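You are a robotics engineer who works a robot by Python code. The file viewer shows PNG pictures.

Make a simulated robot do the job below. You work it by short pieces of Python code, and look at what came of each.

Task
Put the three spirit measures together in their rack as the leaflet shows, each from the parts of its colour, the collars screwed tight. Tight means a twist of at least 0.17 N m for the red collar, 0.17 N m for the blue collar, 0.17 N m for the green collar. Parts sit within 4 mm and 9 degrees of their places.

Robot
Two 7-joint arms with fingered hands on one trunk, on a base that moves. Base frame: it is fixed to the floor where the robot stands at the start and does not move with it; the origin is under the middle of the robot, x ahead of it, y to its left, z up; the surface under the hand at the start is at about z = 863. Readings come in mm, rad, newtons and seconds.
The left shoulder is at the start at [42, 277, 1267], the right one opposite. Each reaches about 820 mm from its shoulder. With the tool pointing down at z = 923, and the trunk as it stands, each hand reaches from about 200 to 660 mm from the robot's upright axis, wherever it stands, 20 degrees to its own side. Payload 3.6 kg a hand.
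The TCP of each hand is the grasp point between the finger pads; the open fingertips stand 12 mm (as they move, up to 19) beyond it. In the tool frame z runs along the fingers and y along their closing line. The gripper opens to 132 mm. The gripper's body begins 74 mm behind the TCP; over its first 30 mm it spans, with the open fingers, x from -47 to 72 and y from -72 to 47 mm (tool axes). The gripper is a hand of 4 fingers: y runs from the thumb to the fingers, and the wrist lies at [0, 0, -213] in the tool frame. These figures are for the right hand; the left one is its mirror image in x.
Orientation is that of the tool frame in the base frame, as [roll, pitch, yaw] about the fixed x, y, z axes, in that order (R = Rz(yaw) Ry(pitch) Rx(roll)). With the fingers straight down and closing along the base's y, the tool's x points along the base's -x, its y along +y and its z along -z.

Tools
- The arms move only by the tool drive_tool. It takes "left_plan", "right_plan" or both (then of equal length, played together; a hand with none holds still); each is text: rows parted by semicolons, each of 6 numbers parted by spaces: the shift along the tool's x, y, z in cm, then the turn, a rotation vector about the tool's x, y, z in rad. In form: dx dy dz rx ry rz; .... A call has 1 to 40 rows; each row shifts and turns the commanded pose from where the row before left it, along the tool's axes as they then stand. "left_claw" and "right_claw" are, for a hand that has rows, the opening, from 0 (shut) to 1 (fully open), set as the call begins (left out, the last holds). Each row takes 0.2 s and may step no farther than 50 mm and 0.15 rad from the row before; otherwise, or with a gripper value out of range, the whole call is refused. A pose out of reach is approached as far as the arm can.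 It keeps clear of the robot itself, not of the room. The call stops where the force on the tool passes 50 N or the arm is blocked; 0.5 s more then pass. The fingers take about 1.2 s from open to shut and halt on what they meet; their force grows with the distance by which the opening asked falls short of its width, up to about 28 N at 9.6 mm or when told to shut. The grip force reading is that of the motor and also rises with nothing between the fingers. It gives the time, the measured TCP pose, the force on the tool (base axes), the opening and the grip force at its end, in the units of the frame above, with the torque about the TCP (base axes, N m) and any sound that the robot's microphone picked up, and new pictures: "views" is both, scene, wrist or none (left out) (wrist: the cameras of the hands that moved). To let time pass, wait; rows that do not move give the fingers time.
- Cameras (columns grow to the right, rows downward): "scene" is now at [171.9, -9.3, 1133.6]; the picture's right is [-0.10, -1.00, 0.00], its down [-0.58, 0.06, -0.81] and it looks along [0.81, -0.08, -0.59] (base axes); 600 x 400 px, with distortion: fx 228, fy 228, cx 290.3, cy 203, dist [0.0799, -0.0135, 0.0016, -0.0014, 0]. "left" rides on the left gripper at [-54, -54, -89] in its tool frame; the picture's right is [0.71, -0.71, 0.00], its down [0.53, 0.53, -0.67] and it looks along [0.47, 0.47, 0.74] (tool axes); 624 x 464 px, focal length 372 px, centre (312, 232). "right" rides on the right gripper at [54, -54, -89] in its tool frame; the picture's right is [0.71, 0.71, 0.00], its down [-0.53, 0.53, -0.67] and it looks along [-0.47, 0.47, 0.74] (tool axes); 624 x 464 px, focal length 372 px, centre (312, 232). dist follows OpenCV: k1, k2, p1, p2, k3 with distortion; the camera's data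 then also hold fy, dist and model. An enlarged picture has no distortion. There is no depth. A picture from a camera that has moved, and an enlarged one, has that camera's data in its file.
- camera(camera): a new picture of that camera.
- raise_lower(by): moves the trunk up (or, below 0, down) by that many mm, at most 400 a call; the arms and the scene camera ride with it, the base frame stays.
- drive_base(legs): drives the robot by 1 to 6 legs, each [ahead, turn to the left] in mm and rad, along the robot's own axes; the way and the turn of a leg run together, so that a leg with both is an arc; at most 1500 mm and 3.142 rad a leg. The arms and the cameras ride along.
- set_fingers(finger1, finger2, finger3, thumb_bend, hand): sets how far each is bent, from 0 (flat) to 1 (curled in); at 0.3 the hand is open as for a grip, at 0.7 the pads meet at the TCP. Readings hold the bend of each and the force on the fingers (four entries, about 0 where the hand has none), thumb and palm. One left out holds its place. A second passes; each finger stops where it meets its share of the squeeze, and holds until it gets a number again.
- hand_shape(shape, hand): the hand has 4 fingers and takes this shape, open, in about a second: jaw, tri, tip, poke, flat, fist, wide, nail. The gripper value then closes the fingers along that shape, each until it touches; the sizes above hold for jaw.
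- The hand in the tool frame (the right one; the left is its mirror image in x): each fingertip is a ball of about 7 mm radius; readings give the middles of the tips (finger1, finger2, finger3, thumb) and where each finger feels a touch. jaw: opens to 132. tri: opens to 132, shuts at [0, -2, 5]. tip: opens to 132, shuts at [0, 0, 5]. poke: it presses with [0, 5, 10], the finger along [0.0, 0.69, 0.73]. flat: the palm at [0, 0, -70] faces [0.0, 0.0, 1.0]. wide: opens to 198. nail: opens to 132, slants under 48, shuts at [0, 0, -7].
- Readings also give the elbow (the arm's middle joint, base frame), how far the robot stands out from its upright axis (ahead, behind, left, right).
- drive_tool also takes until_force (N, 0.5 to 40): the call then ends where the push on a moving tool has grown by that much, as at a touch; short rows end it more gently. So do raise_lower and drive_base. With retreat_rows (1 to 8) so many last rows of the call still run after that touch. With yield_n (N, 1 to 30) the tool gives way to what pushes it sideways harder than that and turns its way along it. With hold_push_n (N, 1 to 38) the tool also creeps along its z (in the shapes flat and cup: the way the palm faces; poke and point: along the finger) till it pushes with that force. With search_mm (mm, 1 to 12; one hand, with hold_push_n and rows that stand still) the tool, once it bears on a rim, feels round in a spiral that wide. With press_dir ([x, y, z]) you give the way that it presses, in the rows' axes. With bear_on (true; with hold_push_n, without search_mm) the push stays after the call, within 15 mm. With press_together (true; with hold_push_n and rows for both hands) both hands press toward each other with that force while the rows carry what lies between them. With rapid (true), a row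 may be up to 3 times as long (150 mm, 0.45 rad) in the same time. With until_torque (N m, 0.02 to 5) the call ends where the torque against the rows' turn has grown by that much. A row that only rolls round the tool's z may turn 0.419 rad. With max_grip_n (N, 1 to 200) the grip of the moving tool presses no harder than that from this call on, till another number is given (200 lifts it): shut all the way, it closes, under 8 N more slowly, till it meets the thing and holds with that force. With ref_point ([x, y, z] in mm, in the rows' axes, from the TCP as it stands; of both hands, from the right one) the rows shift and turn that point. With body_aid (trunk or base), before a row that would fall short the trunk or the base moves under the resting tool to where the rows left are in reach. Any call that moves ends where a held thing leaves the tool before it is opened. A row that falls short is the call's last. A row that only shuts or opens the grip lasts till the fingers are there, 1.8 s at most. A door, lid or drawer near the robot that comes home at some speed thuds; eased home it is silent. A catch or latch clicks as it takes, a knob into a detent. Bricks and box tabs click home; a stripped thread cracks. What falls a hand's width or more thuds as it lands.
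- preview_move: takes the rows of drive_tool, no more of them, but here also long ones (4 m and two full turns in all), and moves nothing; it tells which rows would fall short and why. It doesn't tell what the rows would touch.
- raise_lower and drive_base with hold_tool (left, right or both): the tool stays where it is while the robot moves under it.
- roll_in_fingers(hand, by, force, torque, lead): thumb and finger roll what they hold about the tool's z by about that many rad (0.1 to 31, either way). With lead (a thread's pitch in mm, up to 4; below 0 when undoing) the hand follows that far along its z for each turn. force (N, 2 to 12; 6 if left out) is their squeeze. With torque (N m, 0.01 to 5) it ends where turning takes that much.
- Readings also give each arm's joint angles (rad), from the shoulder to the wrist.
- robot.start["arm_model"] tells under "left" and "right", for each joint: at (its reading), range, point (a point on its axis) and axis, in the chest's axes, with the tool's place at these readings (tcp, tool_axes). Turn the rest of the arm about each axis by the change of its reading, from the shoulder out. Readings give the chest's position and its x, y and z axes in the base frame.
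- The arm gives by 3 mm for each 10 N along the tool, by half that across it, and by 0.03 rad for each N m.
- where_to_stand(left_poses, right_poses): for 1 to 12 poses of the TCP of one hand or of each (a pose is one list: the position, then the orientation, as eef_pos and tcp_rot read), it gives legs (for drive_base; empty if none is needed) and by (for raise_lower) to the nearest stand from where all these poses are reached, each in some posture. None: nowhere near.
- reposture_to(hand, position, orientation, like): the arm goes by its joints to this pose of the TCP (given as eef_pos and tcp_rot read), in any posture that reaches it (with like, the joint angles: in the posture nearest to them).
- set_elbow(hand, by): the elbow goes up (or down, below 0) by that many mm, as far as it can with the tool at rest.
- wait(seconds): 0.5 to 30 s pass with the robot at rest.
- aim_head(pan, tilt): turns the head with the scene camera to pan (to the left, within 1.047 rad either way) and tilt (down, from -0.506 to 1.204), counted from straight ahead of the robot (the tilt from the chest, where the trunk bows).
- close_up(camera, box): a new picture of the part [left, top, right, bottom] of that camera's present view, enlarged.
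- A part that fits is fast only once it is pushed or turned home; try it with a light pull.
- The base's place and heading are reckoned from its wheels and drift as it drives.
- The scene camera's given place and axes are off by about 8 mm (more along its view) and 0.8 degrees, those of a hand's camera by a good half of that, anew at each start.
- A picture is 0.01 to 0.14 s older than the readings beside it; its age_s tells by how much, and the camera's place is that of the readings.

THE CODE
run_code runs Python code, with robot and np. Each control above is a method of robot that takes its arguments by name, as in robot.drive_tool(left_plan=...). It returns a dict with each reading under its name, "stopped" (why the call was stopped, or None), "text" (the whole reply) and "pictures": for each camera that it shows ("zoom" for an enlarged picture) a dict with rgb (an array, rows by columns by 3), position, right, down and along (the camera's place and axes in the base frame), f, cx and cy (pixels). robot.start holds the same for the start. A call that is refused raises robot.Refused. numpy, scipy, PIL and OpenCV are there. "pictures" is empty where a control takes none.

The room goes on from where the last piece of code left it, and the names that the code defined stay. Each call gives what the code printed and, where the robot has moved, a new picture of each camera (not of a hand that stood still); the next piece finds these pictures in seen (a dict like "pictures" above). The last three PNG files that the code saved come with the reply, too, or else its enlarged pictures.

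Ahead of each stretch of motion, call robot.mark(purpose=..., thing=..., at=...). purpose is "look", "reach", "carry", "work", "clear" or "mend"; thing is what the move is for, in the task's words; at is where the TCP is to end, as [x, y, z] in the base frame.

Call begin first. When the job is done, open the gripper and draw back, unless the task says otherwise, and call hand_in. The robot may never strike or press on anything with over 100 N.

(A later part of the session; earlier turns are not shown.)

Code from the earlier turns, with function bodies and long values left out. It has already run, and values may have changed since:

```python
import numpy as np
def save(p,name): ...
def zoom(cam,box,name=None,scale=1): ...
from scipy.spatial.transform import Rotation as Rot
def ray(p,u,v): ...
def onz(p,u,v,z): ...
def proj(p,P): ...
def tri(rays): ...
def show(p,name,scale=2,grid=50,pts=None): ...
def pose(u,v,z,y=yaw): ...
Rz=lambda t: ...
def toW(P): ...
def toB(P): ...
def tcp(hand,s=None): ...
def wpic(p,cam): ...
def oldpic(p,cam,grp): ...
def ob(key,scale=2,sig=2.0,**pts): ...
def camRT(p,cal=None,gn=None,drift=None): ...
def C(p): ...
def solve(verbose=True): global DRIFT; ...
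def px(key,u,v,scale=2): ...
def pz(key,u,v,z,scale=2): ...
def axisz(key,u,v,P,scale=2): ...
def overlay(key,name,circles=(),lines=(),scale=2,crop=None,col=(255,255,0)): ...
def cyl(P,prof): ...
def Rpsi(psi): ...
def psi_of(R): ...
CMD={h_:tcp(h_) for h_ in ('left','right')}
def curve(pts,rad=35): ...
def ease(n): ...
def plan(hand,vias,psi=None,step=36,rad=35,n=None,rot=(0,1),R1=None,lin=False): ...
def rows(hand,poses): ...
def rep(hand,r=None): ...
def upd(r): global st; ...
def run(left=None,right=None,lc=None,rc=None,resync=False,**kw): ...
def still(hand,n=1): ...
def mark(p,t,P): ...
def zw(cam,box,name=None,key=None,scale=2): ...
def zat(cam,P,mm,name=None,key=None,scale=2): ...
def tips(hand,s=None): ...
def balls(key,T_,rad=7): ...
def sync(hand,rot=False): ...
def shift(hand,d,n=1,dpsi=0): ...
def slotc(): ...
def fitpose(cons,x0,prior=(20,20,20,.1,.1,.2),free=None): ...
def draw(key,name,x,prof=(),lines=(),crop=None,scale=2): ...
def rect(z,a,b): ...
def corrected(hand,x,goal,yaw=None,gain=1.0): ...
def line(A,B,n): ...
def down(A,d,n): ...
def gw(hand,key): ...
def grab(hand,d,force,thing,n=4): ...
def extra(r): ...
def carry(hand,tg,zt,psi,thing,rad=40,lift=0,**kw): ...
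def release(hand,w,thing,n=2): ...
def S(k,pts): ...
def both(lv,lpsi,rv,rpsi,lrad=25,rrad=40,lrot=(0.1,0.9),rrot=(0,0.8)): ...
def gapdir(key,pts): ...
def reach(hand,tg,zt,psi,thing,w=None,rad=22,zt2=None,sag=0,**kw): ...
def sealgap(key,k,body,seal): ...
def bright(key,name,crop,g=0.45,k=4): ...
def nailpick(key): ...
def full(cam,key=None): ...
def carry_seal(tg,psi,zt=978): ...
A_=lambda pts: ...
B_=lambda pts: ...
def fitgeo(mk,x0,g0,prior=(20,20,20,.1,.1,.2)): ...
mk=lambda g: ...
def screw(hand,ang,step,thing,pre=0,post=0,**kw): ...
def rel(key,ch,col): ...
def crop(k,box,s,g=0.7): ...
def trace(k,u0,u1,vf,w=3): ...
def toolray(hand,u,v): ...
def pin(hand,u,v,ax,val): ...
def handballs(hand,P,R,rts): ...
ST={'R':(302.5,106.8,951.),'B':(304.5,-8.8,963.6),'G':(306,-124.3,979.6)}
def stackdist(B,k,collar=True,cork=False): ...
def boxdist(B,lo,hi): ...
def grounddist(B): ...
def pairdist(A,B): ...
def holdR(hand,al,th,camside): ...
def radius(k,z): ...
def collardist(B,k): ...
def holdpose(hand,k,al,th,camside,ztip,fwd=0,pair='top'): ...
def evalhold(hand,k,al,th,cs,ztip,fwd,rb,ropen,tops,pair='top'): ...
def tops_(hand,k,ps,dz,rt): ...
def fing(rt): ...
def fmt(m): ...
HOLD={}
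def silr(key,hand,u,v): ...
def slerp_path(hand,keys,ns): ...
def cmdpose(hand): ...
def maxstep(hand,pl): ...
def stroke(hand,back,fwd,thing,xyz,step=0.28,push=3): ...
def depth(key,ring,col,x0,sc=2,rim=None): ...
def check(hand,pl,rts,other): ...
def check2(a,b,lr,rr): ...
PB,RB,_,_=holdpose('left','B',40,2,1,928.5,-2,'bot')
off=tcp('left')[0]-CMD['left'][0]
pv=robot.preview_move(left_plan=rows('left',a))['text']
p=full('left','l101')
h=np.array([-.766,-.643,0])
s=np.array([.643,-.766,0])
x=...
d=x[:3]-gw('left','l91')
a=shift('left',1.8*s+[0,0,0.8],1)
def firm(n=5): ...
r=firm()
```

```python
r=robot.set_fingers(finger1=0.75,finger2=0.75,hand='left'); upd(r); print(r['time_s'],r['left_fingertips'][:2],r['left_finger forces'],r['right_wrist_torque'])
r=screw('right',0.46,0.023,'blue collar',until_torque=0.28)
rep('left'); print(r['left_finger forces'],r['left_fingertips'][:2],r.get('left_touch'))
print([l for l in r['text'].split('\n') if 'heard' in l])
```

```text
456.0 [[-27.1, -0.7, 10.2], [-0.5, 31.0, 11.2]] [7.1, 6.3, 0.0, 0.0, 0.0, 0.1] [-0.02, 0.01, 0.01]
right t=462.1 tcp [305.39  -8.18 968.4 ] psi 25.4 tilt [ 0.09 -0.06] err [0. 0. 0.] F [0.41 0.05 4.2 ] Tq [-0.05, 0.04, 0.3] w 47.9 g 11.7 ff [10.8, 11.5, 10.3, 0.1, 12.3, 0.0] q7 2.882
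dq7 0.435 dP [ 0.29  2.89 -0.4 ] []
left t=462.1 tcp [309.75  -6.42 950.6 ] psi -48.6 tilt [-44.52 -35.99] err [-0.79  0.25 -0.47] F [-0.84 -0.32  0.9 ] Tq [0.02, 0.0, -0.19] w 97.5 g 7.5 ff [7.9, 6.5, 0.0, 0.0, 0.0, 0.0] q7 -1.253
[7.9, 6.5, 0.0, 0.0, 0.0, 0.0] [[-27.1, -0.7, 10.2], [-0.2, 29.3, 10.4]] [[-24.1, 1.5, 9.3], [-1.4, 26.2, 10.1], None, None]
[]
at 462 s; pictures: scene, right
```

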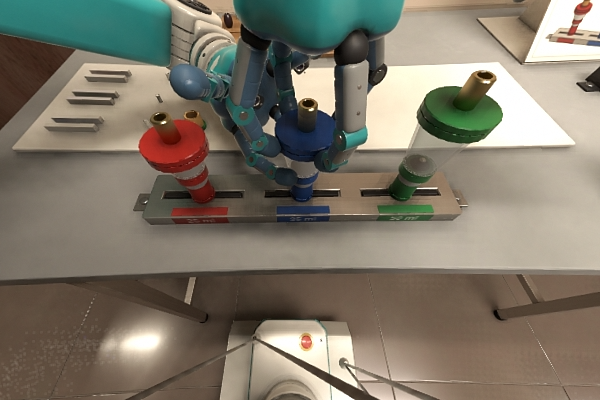

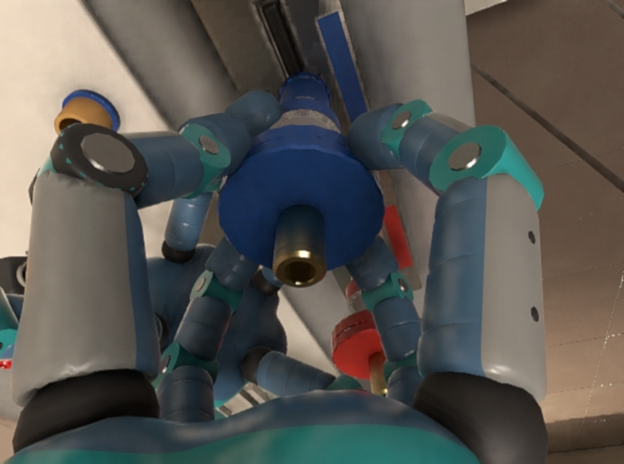

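```python
sync('right',rot=True)
r=release('right',66,'blue collar',n=1)
mark('clear','blue chamber',PB-34*RB[:,2])
r=robot.set_fingers(finger1=0.48,finger2=0.48,hand='left'); upd(r); print(r['time_s'],r['left_fingertips'],r['left_finger forces'])
zat('scene',np.array([302.5,106.8,935]),65,'a.png','s102',2)
PR,RR,_,_=holdpose('left','R',55,2,1,917.5,-2,'bot'); HOLD['R']=(PR,RR)
CMD['left']=(cmdpose('left'),CMD['left'][1]); CMD['right']=(cmdpose('right'),CMD['right'][1])
a=slerp_path('left',[(PB-36*RB[:,2],RB),(np.array([378,55,962.]),holdR('left',42,8,1)[0]),(np.array([380,130,958.]),holdR('left',50,6,1)[0]),(PR-42*RR[:,2]+[0,0,2],RR)],[3,3,3,4])
Pr=CMD['right'][0]
b=line(CMD['right'],(np.array([Pr[0],Pr[1],1012]),CMD['right'][1]),4); b+=line(b[-1],(np.array([Pr[0],Pr[1],1020]),Rpsi(30)),2)
c0=CMD['right']; CMD['right']=b[-1]; b+=plan('right',[[302.6,106.6,1020],[302.6,106.6,985]],psi=67,rad=25,rot=(0,0.8),n=8); CMD['right']=c0
n=max(len(a),len(b)); a=a+[a[-1]]*(n-len(a)); print(n,len(b),maxstep('left',a),maxstep('right',b))
check2(a,b,[43,43,105,105],[39]*4)
print(robot.preview_move(left_plan=rows('left',a),right_plan=rows('right',b))['text'])
```

```text
right t=463.9 tcp [305.22 -10.27 968.2 ] psi 25.4 tilt [ 0.09 -0.06] err [-0.17 -2.1  -0.2 ] F [0.28 0.11 0.  ] Tq [-0.02, 0.02, 0.02] w 65.7 g 0.1 ff [0.0, 0.1, 0.1, 0.0, 0.0, 0.1] q7 2.882
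465.5 [[-42.6, 0.4, 4.9], [0.2, 42.7, 6.2], [103.4, 0.2, -17.8], [0.6, -105.4, -19.1]] [0.1, 0.0, 0.0, 0.0, 0.1, 0.0]
14 14 (np.float64(25.044405008349116), 0.04797221916439748) (np.float64(23.787133755809474), 0.13453579650789635)
hands 10(f2_2) Lground 22(f1_1) Rground 92(f1_2) LR 23(f1_0) LB 10(f1_2) LG 81(f0_2) RR 19(f1_2) RB 6(f0_2) RG 37(f3_1)
every row is in reach
left fingertips at the last pose, as now bent (base frame): [[639.0, 123.0, 911.0], [605.0, 173.0, 911.0], [598.0, 221.0, 1016.0], [681.0, 98.0, 1017.0]]
right fingertips at the last pose, as now bent (base frame): [[558.0, 95.0, 980.0], [558.0, 150.0, 980.0], [613.0, 151.0, 980.0], [613.0, 96.0, 980.0]]
at 466 s; pictures: scene, right, left, a.png
```

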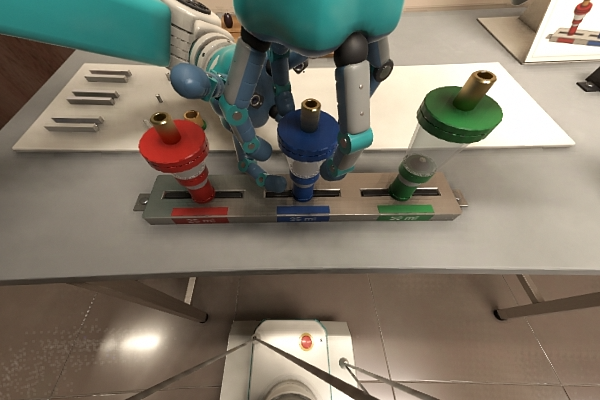

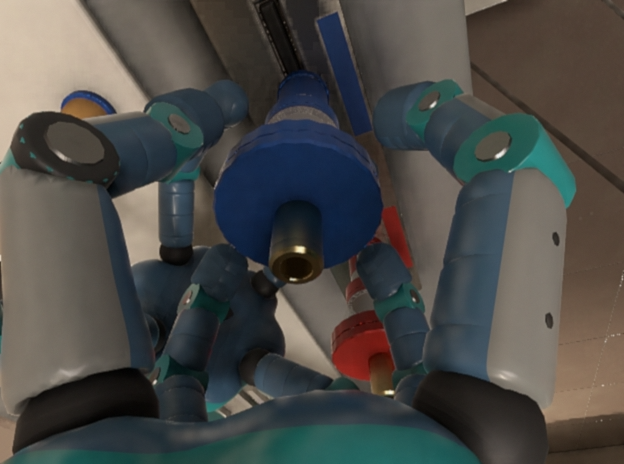

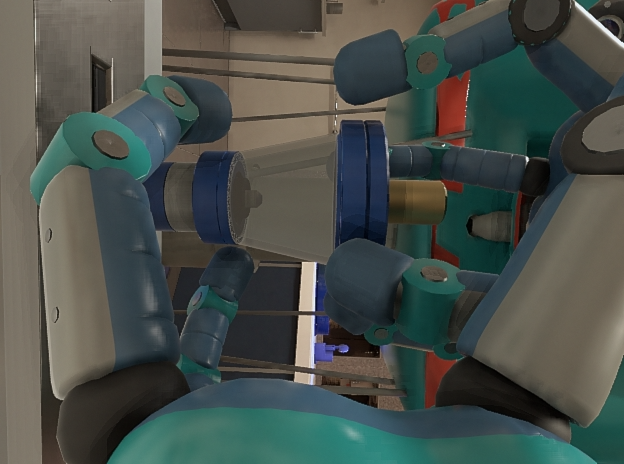

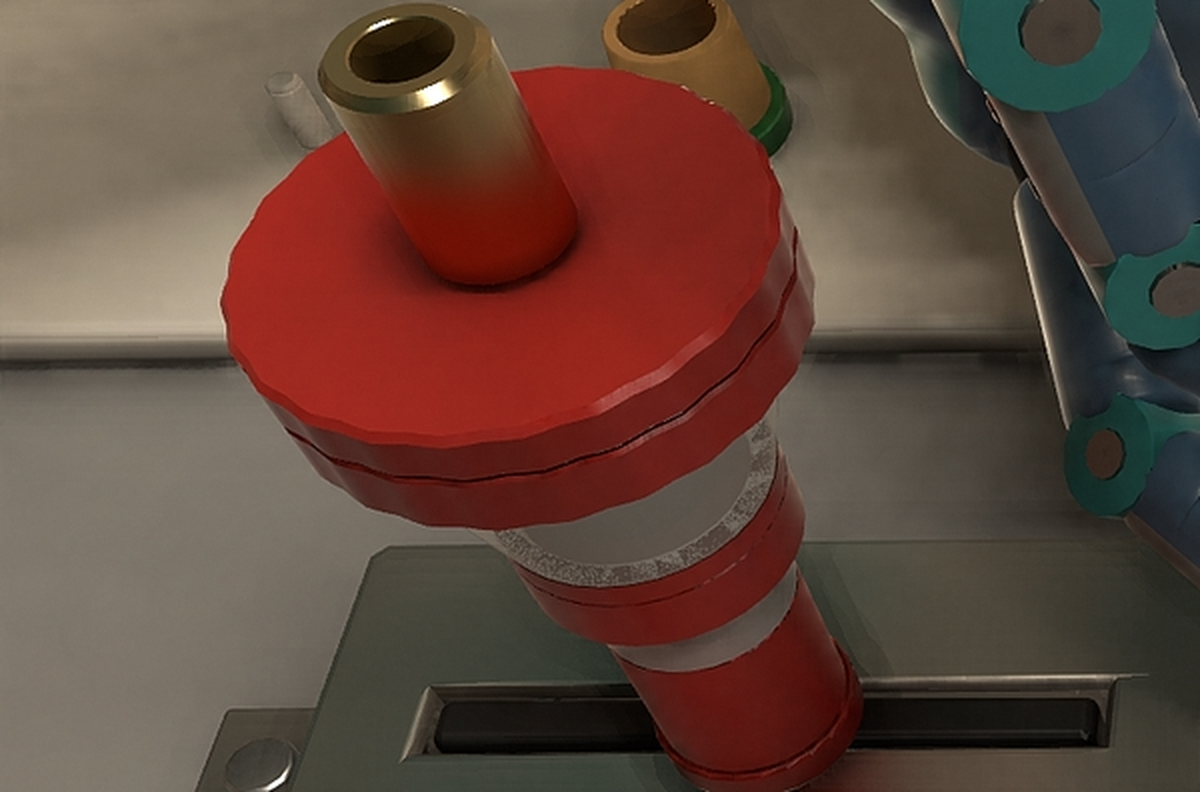

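```python
mark('reach','red collar',[302.6,106.6,958])
r=run(left=a,right=b)
zat('right',np.array([302.6,106.6,960]),48,'a.png','r103',1.5)
p=full('left','l103'); show(p,'b.png',2)
print(gw('right','r103'),gw('left','l103'))
```

```text
left t=468.7 tcp [329.93 147.82 941.5 ] psi -33.6 tilt [-33.5  -46.43] err [-0.25  1.49 -0.03] F [ 1.05 -0.24  0.2 ] Tq [0.02, 0.0, -0.02] w 101.0 g 0.1 ff [0.0, 0.0, 0.0, 0.0, 0.0, 0.0] q7 -1.342
right t=468.7 tcp [304.51 107.08 983.  ] psi 66.2 tilt [-0.14  0.19] err [ 1.91  0.48 -2.  ] F [-0.79 -0.73  1.3 ] Tq [0.02, 0.02, 0.0] w 65.8 g 0.1 ff [0.1, 0.0, 0.1, 0.0, 0.0, 0.1] q7 2.178
[303.99 105.05 977.47] [325.5  142.33 942.62]
at 469 s; pictures: scene, right, left, a.png, b.png
```

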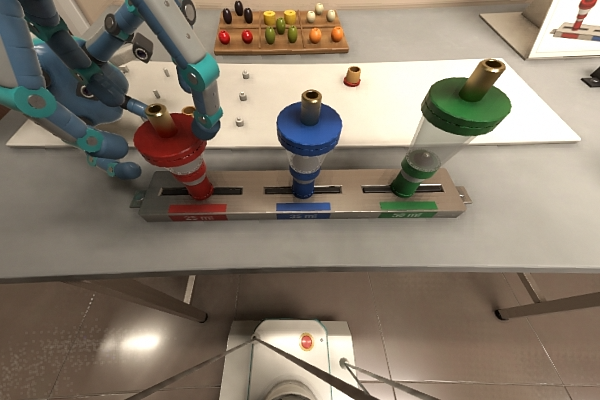

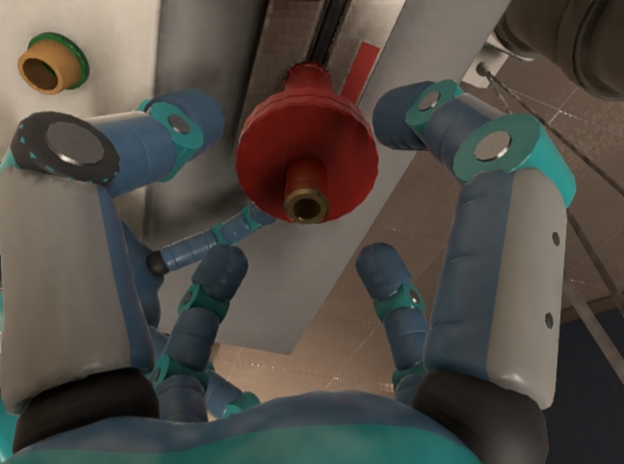

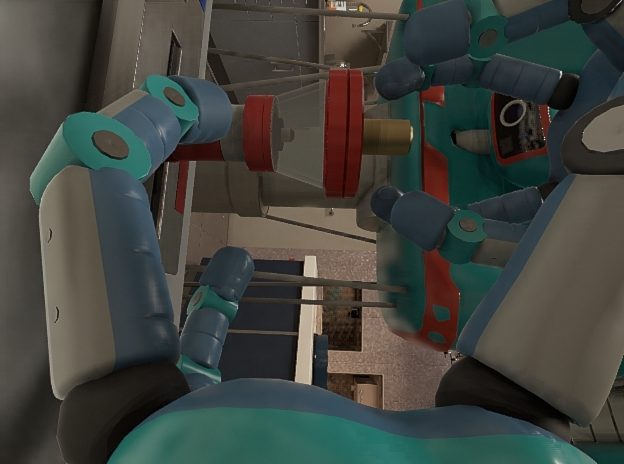

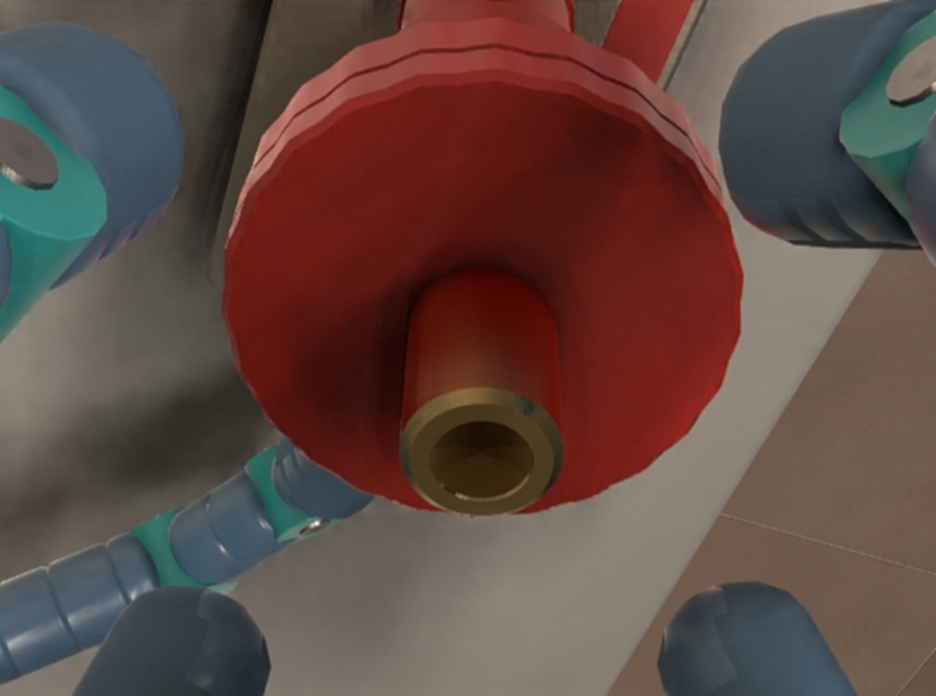

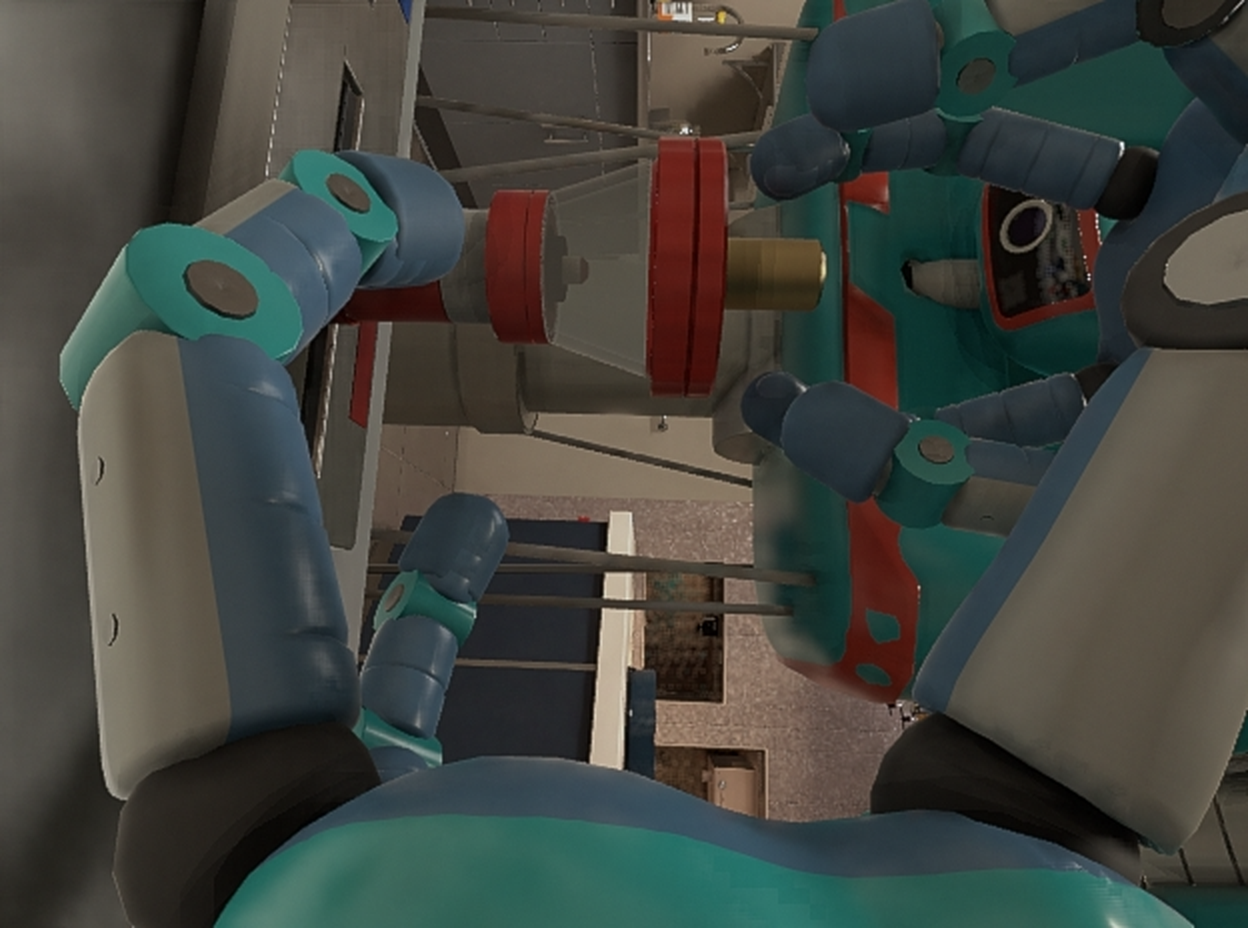

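```python
k1=fitpose([('r103','c',(12,26.2),S(1.5,[(222,305),(744,278),(495,72),(330,107),(640,117),(350,484),(620,483)])),('r103','c',(0,26.2),S(1.5,[(495,18),(390,35),(590,38)])),('r103','c',(34.5,4.4),S(1.5,[(429,459),(535,459),(482,420),(482,498)]))],[302.6,106,944.3,0,0,0],prior=(20,20,1.5,.01,.01,.1))
dR=k1[:3]-gw('right','r103'); print(dR)
x=fitpose([('l103','c',(922-951,15.9),[(549,190),(547,344),(541,270)]),('l103','c',(911.2-951,15.9),[(497,191),(497,342),(486,270)]),('l103','c',(27,7.1),[(818,240),(816,309)]),('l103','c',(-6.5,26.2),[(661,139),(654,395),(648,280)])],[302,106,951,0,0,0],prior=(10,10,5,.01,.01,.1))
d=x[:3]-gw('left','l103'); h=-np.array([np.cos(np.radians(55)),np.sin(np.radians(55)),0]); s=np.array([-h[1],h[0],0]); print(d@h,d@s,d[2],s)
```

```text
pose [302.19 103.34 947.6 ] deg [0.   0.09 0.03] res mm [ 0.1   0.18 -0.27  0.35 -0.14 -0.02 -0.03 -0.05 -0.18  0.16  0.35  0.43  0.07  0.01]
[ -1.8   -1.71 -29.87]
pose [300.66 103.91 953.85] deg [ 1.05 -1.78  1.03] res mm [ 0.1   0.08  0.07 -0.17 -0.33 -0.27 -0.14 -0.4   0.08 -0.   -0.71]
45.71337595423052 1.691220056825759 11.224660272979008 [ 0.82 -0.57  0.  ]
at 469 s; pictures: none, as the robot has not moved
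```

```python
b=shift('right',[-1.8,-1.5,-24],4); b+=[b[-1]]*3
a=shift('left',43*h+1.5*s+[0,0,-3.2],7)
check2([(p[0]+tcp('left')[0]-CMD['left'][0],p[1]) for p in a],[(p[0]+tcp('right')[0]-CMD['right'][0],p[1]) for p in b],[43,43,105,105],[39]*4)
mark('reach','red collar and chamber',b[-1][0])
r=run(left=a,right=b,until_force=5,rc=62)
p=full('left','l104'); show(p,'a.png',2)
zat('right',np.array([302.6,106.6,955]),48,'b.png','r104',1.5)
print(gw('right','r104'),gw('left','l104'))
```

```text
hands 6(f3_1) Lground 12(f1_0) Rground 72(f0_2) LR 8(f1_2) LB 80(f0_2) LG 187(f3_2) RR 5(f2_2) RB 35(f0_1) RG 129(cam)
left t=471.0 tcp [309.19 109.71 938.3 ] psi -33.6 tilt [-33.5  -46.43] err [ 2.44 -0.54 -0.03] F [-0.28 -0.96  0.2 ] Tq [-0.01, -0.04, 0.0] w 101.0 g 0.0 ff [0.0, 0.1, 0.0, 0.0, 0.0, 0.1] q7 -1.316
right t=471.0 tcp [302.09 103.6  960.1 ] psi 66.1 tilt [-0.04  0.27] err [ 1.29 -1.5  -0.9 ] F [0.25 0.2  0.2 ] Tq [0.0, 0.03, -0.04] w 62.0 g 0.1 ff [0.0, 0.1, 0.0, 0.1, 0.0, 0.0] q7 2.176
[299.62 104.88 954.96] [302.63 106.1  940.58]
at 471 s; pictures: scene, right, left, a.png, b.png
```

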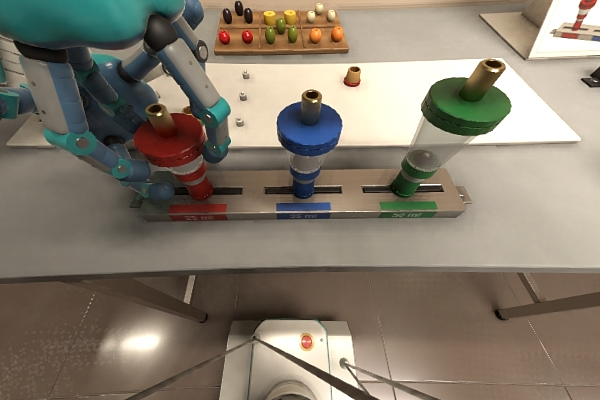

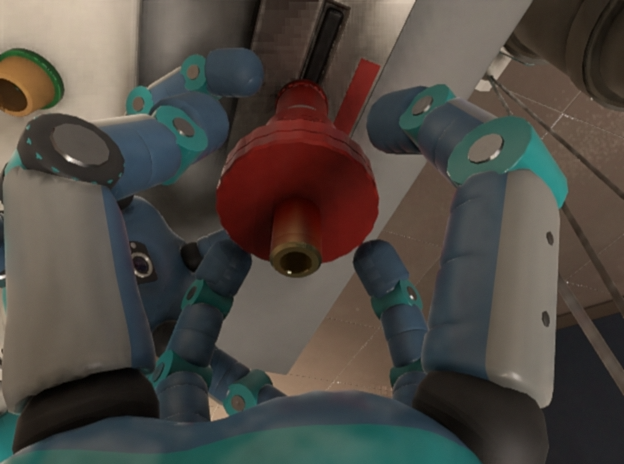

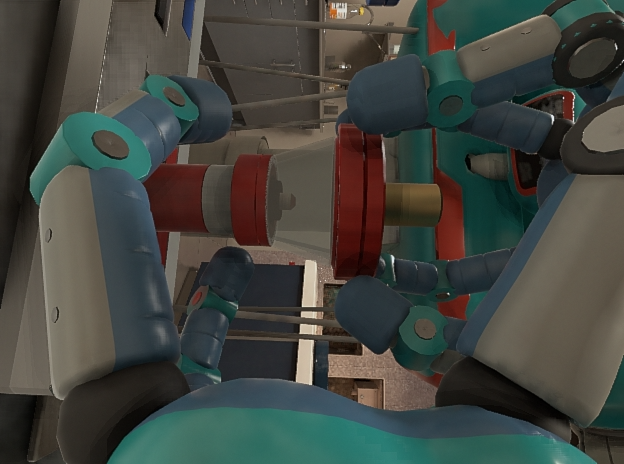

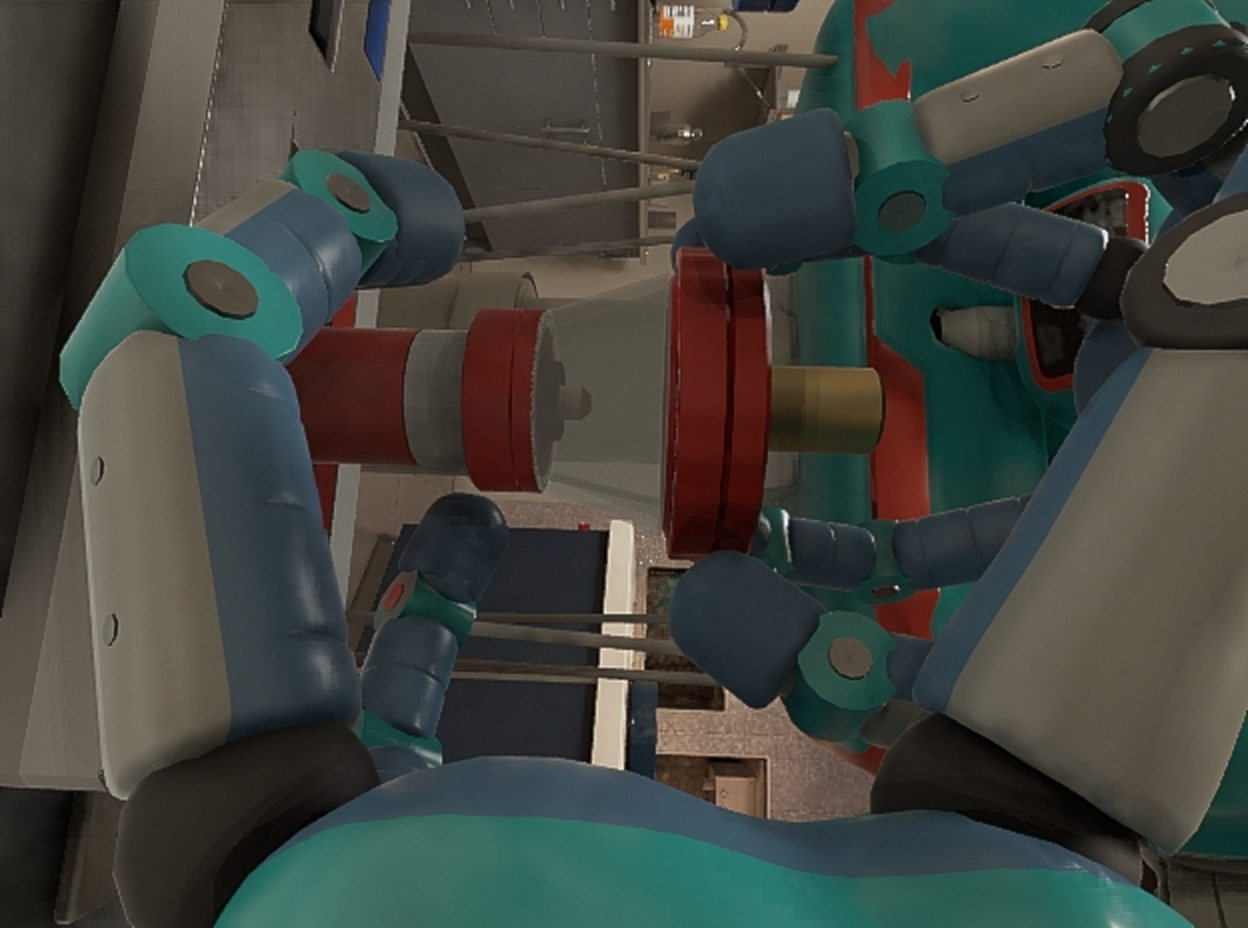

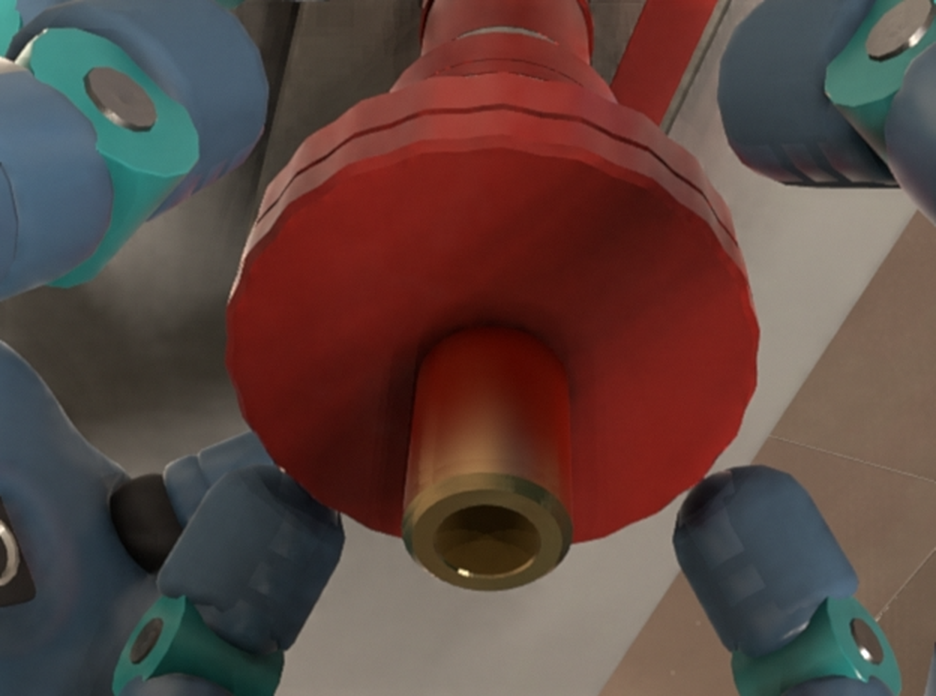

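```python
k1=fitpose([('r104','c',(12,26.2),S(1.5,[(226,340),(760,335),(500,136),(340,172),(650,178)])),('r104','c',(0,26.2),S(1.5,[(500,73),(390,93),(600,95)])),('r104','c',(34.5,4.4),S(1.5,[(433,541),(542,541),(487,505),(487,577)]))],[302.6,106,946,0,0,0],prior=(20,20,3,.01,.01,.1))
dR=k1[:3]-gw('right','r104'); print(dR)
r=grab('right',[dR[0],dR[1],-1.5],12,'red collar',n=4)
mark('work','red chamber',tcp('left')[0])
for v in (0.7,0.75):
    r=robot.set_fingers(finger1=v,finger2=v,hand='left'); upd(r); print(r['time_s'],r['left_fingertips'][:2],r['left_finger forces'],r.get('left_touch'))
rep('left'); rep('right')
p=full('left','l105'); show(p,'a.png',2)
```

```text
pose [300.04 105.25 948.05] deg [ 0.4   0.29 -0.71] res mm [ 0.04  0.03  0.02 -0.05  0.07  0.07 -0.14 -0.08  0.35  0.28  0.08  0.  ]
[ 0.42  0.36 -6.92]
right t=472.2 tcp [301.3  105.12 957.4 ] psi 66.2 tilt [-0.01  0.19] err [ 0.08 -0.35 -2.1 ] F [ 0.84  0.32 -0.6 ] Tq [-0.02, 0.04, 0.03] w 48.0 g 11.8 ff [10.3, 10.2, 10.9, 0.0, 10.0, 0.1] q7 2.176
[[30.9, 0.1, 5.1], [0.0, 30.2, 4.6], [-30.4, -0.2, 4.8], [0.5, -30.1, 4.3]]
473.6 [[-25.2, 0.5, 10.9], [-0.3, 31.1, 12.9]] [5.9, 5.6, 0.0, 0.0, 0.0, 0.1] [[-22.8, 2.8, 11.4], [-2.6, 28.0, 11.6], None, None]
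474.8 [[-24.6, 0.0, 10.6], [-0.2, 30.6, 12.3]] [9.4, 8.2, 0.1, 0.0, 0.1, 0.0] [[-23.1, 3.7, 10.9], [-3.0, 27.8, 10.9], None, None]
left t=474.8 tcp [308.84 110.33 938.2 ] psi -33.5 tilt [-33.5  -46.42] err [ 2.1   0.08 -0.13] F [ 2.02  0.87 -0.2 ] Tq [0.1, 0.04, 0.02] w 97.0 g 8.5 ff [9.4, 8.2, 0.1, 0.0, 0.1, 0.0] q7 -1.314
right t=474.8 tcp [301.2  103.69 959.2 ] psi 66.2 tilt [-0.06  0.09] err [-0.02 -1.77 -0.3 ] F [-1.41 -1.07  0.4 ] Tq [-0.01, -0.02, 0.0] w 48.0 g 12.1 ff [10.9, 10.9, 10.1, 0.0, 10.2, 0.1] q7 2.178
at 475 s; pictures: scene, right, left, a.png
```

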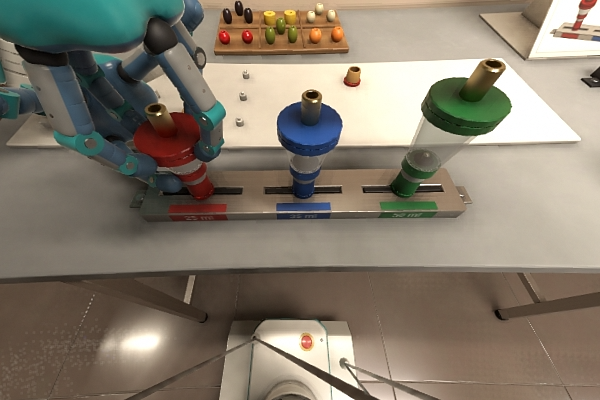

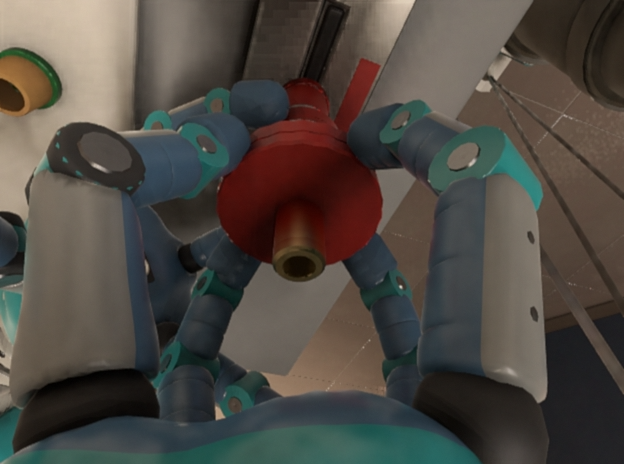

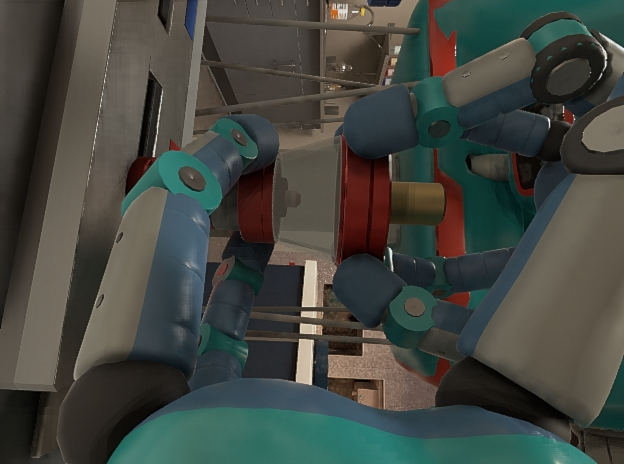

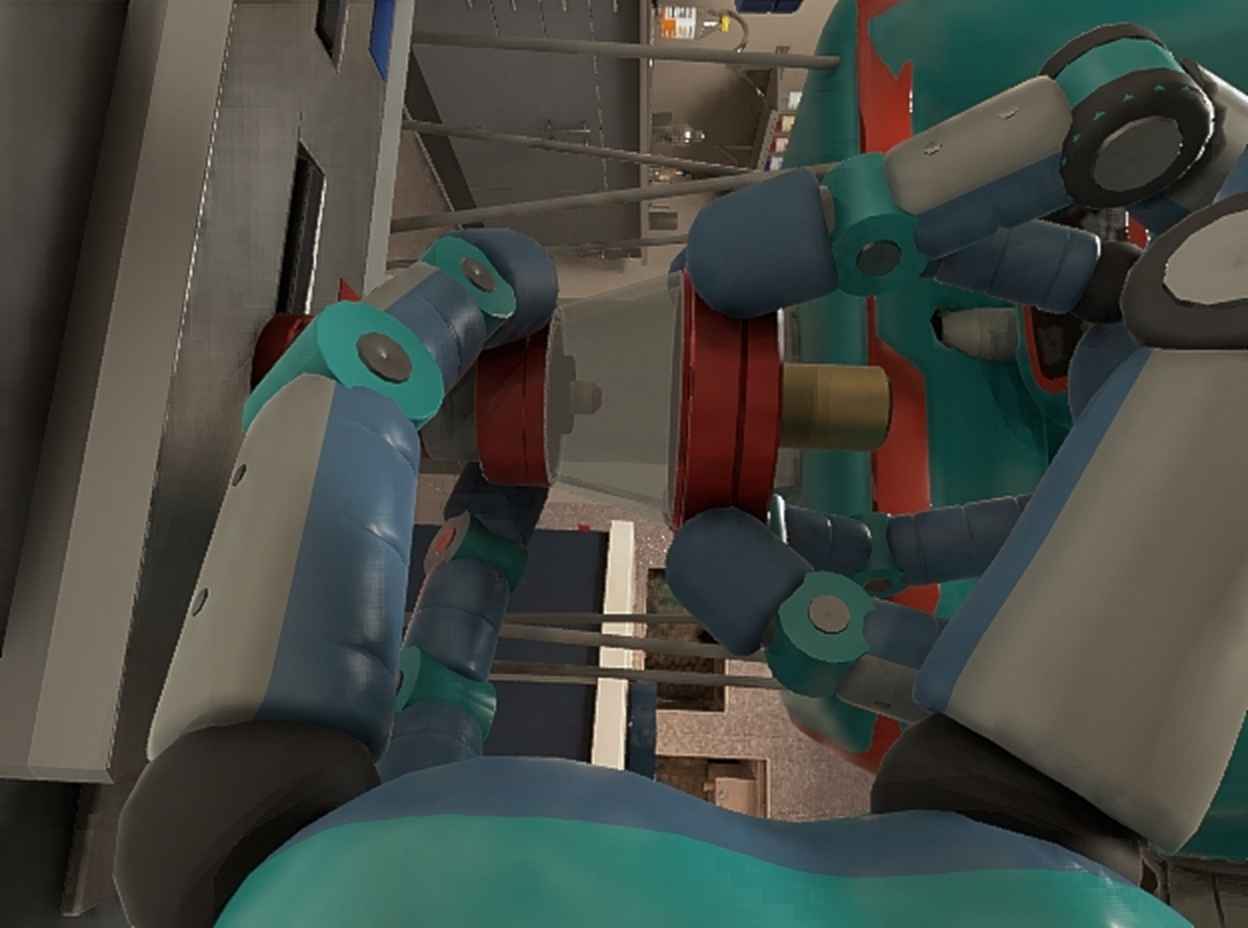

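```python
r=screw('right',0.46,0.023,'red collar',until_torque=0.29)
rep('left'); print(r['left_finger forces'],r['left_fingertips'][:2],r.get('left_touch'))
print([l for l in r['text'].split('\n') if 'heard' in l])
```

```text
right t=480.3 tcp [302.   104.96 958.5 ] psi 40.4 tilt [-0.32 -0.24] err [0. 0. 0.] F [-0.03  0.63 -0.3 ] Tq [0.03, -0.01, 0.29] w 48.0 g 11.8 ff [11.3, 10.3, 10.9, 0.0, 9.6, 0.1] q7 2.615
dq7 0.437 dP [ 0.8   1.27 -0.7 ] []
left t=480.3 tcp [309.55 109.31 938.5 ] psi -34.0 tilt [-33.79 -46.22] err [ 2.8  -0.94  0.17] F [ 0.01 -0.32  0.5 ] Tq [0.06, 0.02, -0.13] w 97.1 g 8.6 ff [8.6, 8.3, 0.0, 0.0, 0.0, 0.0] q7 -1.316
[8.6, 8.3, 0.0, 0.0, 0.0, 0.0] [[-26.7, 0.4, 11.4], [0.5, 29.7, 11.0]] [[-22.8, 2.9, 11.0], [-3.1, 27.2, 11.8], None, None]
[]
at 480 s; pictures: scene, right
```

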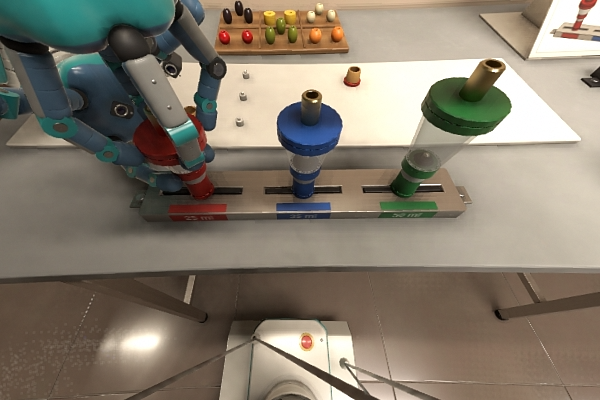

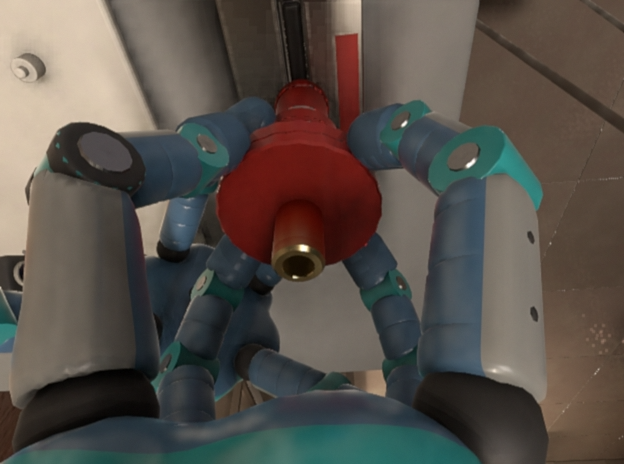

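```python
sync('right',rot=True)
r=release('right',66,'red collar',n=1)
mark('clear','red chamber',PR-45*RR[:,2])
r=robot.set_fingers(finger1=0.49,finger2=0.49,hand='left'); upd(r); print(r['time_s'],r['left_fingertips'],r['left_finger forces'])
CMD['left']=(cmdpose('left'),CMD['left'][1]); CMD['right']=(cmdpose('right'),CMD['right'][1])
Pl=CMD['left'][0]; Pr=CMD['right'][0]
a=slerp_path('left',[(Pl-36*RR[:,2],RR),(Pl-62*RR[:,2]+[0,0,14],holdR('left',55,12,1)[0])],[2,2])
b=line(CMD['right'],(np.array([Pr[0],Pr[1],1012]),CMD['right'][1]),4)
check2(a,b,[41,41,105,105],[39]*4)
r=run(left=a,right=b)
Pl=CMD['left'][0]
a=slerp_path('left',[(np.array([385,172,985.]),Rot.from_rotvec(0.45*Rot.from_matrix(Rpsi(-45)@CMD['left'][1].T).as_rotvec()).as_matrix()@CMD['left'][1]),(np.array([427.5,142.8,950.]),Rpsi(-45)),(np.array([427.5,142.8,912.]),Rpsi(-45))],[6,7,3])
b=plan('right',[[325,85,1035],[420,-10,1020],[535.1,-99,975],[535.1,-99,912]],psi=45,rad=30,n=len(a))
print(maxstep('left',a),maxstep('right',b))
check2(a,b,[41,41,105,105],[39]*4); check2(a,b,[30]*4,[30]*4)
print(robot.preview_move(left_plan=rows('left',a),right_plan=rows('right',b))['text'])
```

```text
right t=481.4 tcp [302.   104.96 958.6 ] psi 40.0 tilt [-0.24 -0.25] err [0.  0.  0.1] F [ 0.18 -1.32  0.1 ] Tq [0.0, -0.02, 0.0] w 65.0 g 0.2 ff [0.0, 0.0, 0.0, 0.1, 0.0, 0.0] q7 2.621
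482.6 [[-40.9, -0.2, 5.9], [0.1, 41.4, 5.0], [103.4, 0.2, -17.8], [0.6, -105.4, -19.1]] [0.0, 0.0, 0.0, 0.0, 0.1, 0.1]
hands 15(f2_2) Lground 17(f1_1) Rground 85(f2_2) LR 11(f1_2) LB 97(f0_2) LG 203(f3_2) RR 8(f2_2) RB 49(f3_1) RG 131(cam)
left t=483.9 tcp [345.14 163.85 954.3 ] psi -24.0 tilt [-32.59 -45.61] err [ 1.7   2.53 -0.4 ] F [ 0.07 -1.04  0.3 ] Tq [0.03, 0.0, 0.03] w 100.1 g 0.1 ff [0.1, 0.1, 0.0, 0.0, 0.0, 0.0] q7 -1.279
right t=483.9 tcp [ 303.8   105.85 1011.2 ] psi 40.0 tilt [-0.24 -0.25] err [ 1.51  0.16 -0.8 ] F [-1.2  -0.78 -0.1 ] Tq [-0.01, -0.02, 0.03] w 65.7 g 0.1 ff [0.0, 0.0, 0.1, 0.0, 0.1, 0.0] q7 2.639
(np.float64(12.666666666666742), 0.1273207599619262) (np.float64(27.052030143938115), 0.005722443635753559)
hands -2(f3_2) Lground 34(f0_2) Rground 34(f0_2) LR 30(f3_2) LB 59(f3_2) LG 165(f3_2) RR 34(f1_2) RB 42(f0_2) RG 86(f0_1)
hands 30(f3_1) Lground 34(f0_2) Rground 34(f0_2) LR 37(f2_2) LB 103(cam) LG 177(cam) RR 30(f1_2) RB 47(f0_1) RG 93(f0_1)
every row is in reach
left fingertips at the last pose, as now bent (base frame): [[731.0, 74.0, 908.0], [752.0, 128.0, 907.0], [673.0, 207.0, 930.0], [618.0, 70.0, 931.0]]
right fingertips at the last pose, as now bent (base frame): [[691.0, -168.0, 907.0], [711.0, -117.0, 907.0], [762.0, -136.0, 907.0], [742.0, -188.0, 907.0]]
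at 484 s; pictures: scene, right, left
```

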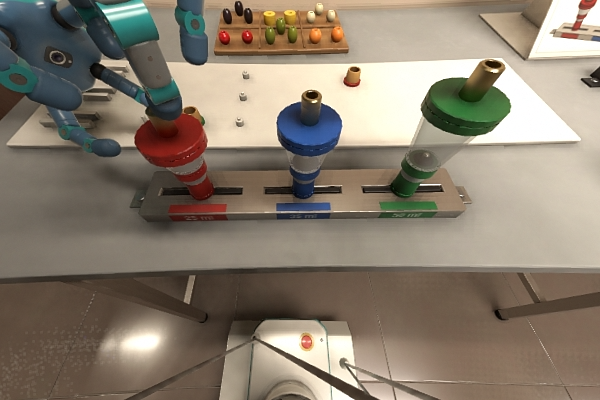

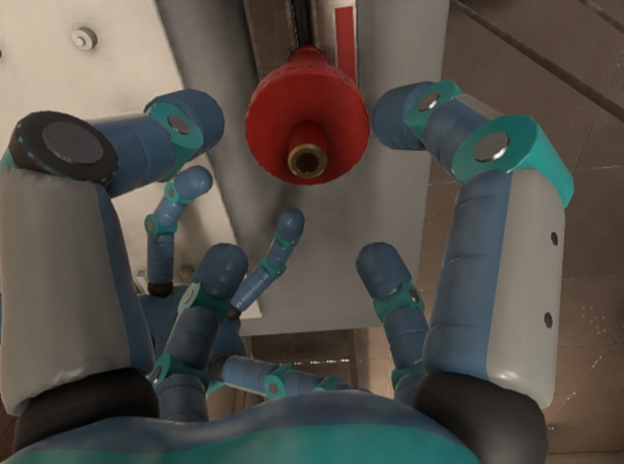

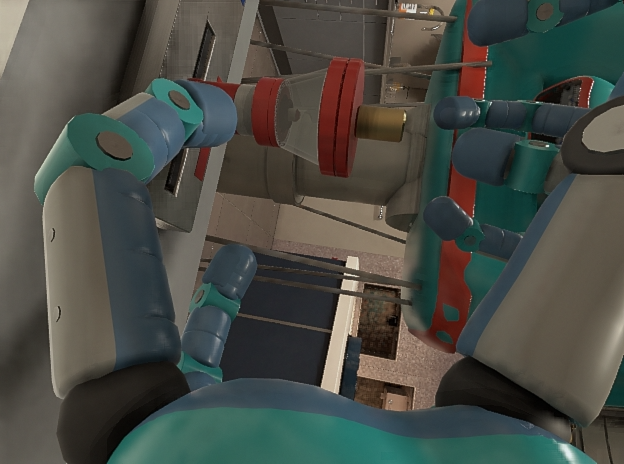

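```python
b=plan('right',[[308,50,1040],[420,-40,1030],[535.1,-99,975],[535.1,-99,912]],psi=45,rad=30,n=len(a))
print(maxstep('right',b))
check2(a[:6],b[:6],[41,41,105,105],[39]*4)
for rr in ([41,41,105,105],[35,35,73,73],[26]*4): check2(a[6:],b[6:],rr,[35]*4)
pv=robot.preview_move(left_plan=rows('left',a),right_plan=rows('right',b))['text']; assert 'every row is in reach' in pv,pv
```

```text
(np.float64(28.4749865314149), 0.005722443635753559)
hands 22(f3_2) Lground 50(f1_2) Rground 129(f2_2) LR 50(f1_2) LB 132(f3_2) LG 213(f3_2) RR 34(f1_2) RB 34(f0_2) RG 78(f0_1)
hands 55(f3_2) Lground 34(f0_2) Rground 34(f0_2) LR 30(f3_2) LB 59(f3_2) LG 165(f3_2) RR 110(f1_1) RB 64(f1_2) RG 75(f0_1)
hands 77(f3_1) Lground 34(f0_2) Rground 34(f0_2) LR 37(f3_1) LB 83(f3_1) LG 177(cam) RR 110(f1_1) RB 64(f1_2) RG 75(f0_1)
hands 89(cam) Lground 34(f0_2) Rground 34(f0_2) LR 52(f3_0) LB 103(cam) LG 177(cam) RR 110(f1_1) RB 64(f1_2) RG 75(f0_1)
at 484 s; pictures: scene
```

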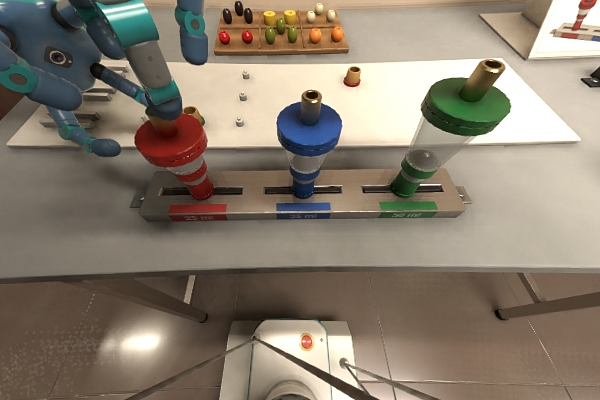

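```python
mark('reach','red and green corks',b[-1][0])
r=run(left=a[:6],right=b[:6])
r=run(left=a[6:],right=b[6:],lc=44*132/198,rc=42,max_grip_n=14)
print(r['left_shape'],r['left_fingertips'])
zat('left',np.array([427.5,142.8,880]),32,'a.png','l106',1.5)
zat('right',np.array([535.1,-99,880]),32,'b.png','r106',1.5)
print(gw('left','l106'),gw('right','r106'))
```

```text
left t=485.6 tcp [384.3  170.02 985.2 ] psi -26.6 tilt [-30.25 -25.33] err [-0.7  -1.98  0.2 ] F [ 1.02 -0.15 -0.3 ] Tq [0.0, 0.0, -0.01] w 100.1 g 0.1 ff [0.0, 0.0, 0.0, 0.0, 0.0, 0.0] q7 -1.255
right t=485.6 tcp [ 372.6    -4.11 1034.7 ] psi 41.3 tilt [-0.26  0.12] err [-0.73 -1.61  0.53] F [0.  0.  0.4] Tq [0.0, -0.01, -0.02] w 65.8 g 0.1 ff [0.1, 0.0, 0.0, 0.0, 0.1, 0.0] q7 2.45
left t=488.0 tcp [429.16 141.34 911.3 ] psi -45.5 tilt [0.02 0.1 ] err [ 1.66 -1.46 -0.7 ] F [-0.42  0.27  0.  ] Tq [0.0, 0.01, 0.01] w 73.5 g 0.0 ff [0.0, 0.1, 0.0, 0.1, 0.0, 0.0] q7 -1.042
right t=488.0 tcp [ 532.72 -100.23  911.1 ] psi 44.4 tilt [0.23 0.1 ] err [-2.38 -1.23 -0.9 ] F [-0.21 -0.29  0.  ] Tq [0.01, -0.01, -0.01] w 42.3 g 0.1 ff [0.1, 0.0, 0.1, 0.0, 0.0, 0.0] q7 1.73
wide [[-27.0, 0.0, 5.2], [-0.3, 26.9, 5.3], [100.9, 0.1, -13.8], [-0.2, -32.0, 5.2]]
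[429.   141.89 906.31] [531.64 -99.94 903.87]
at 490 s; pictures: scene, right, left, a.png, b.png
```

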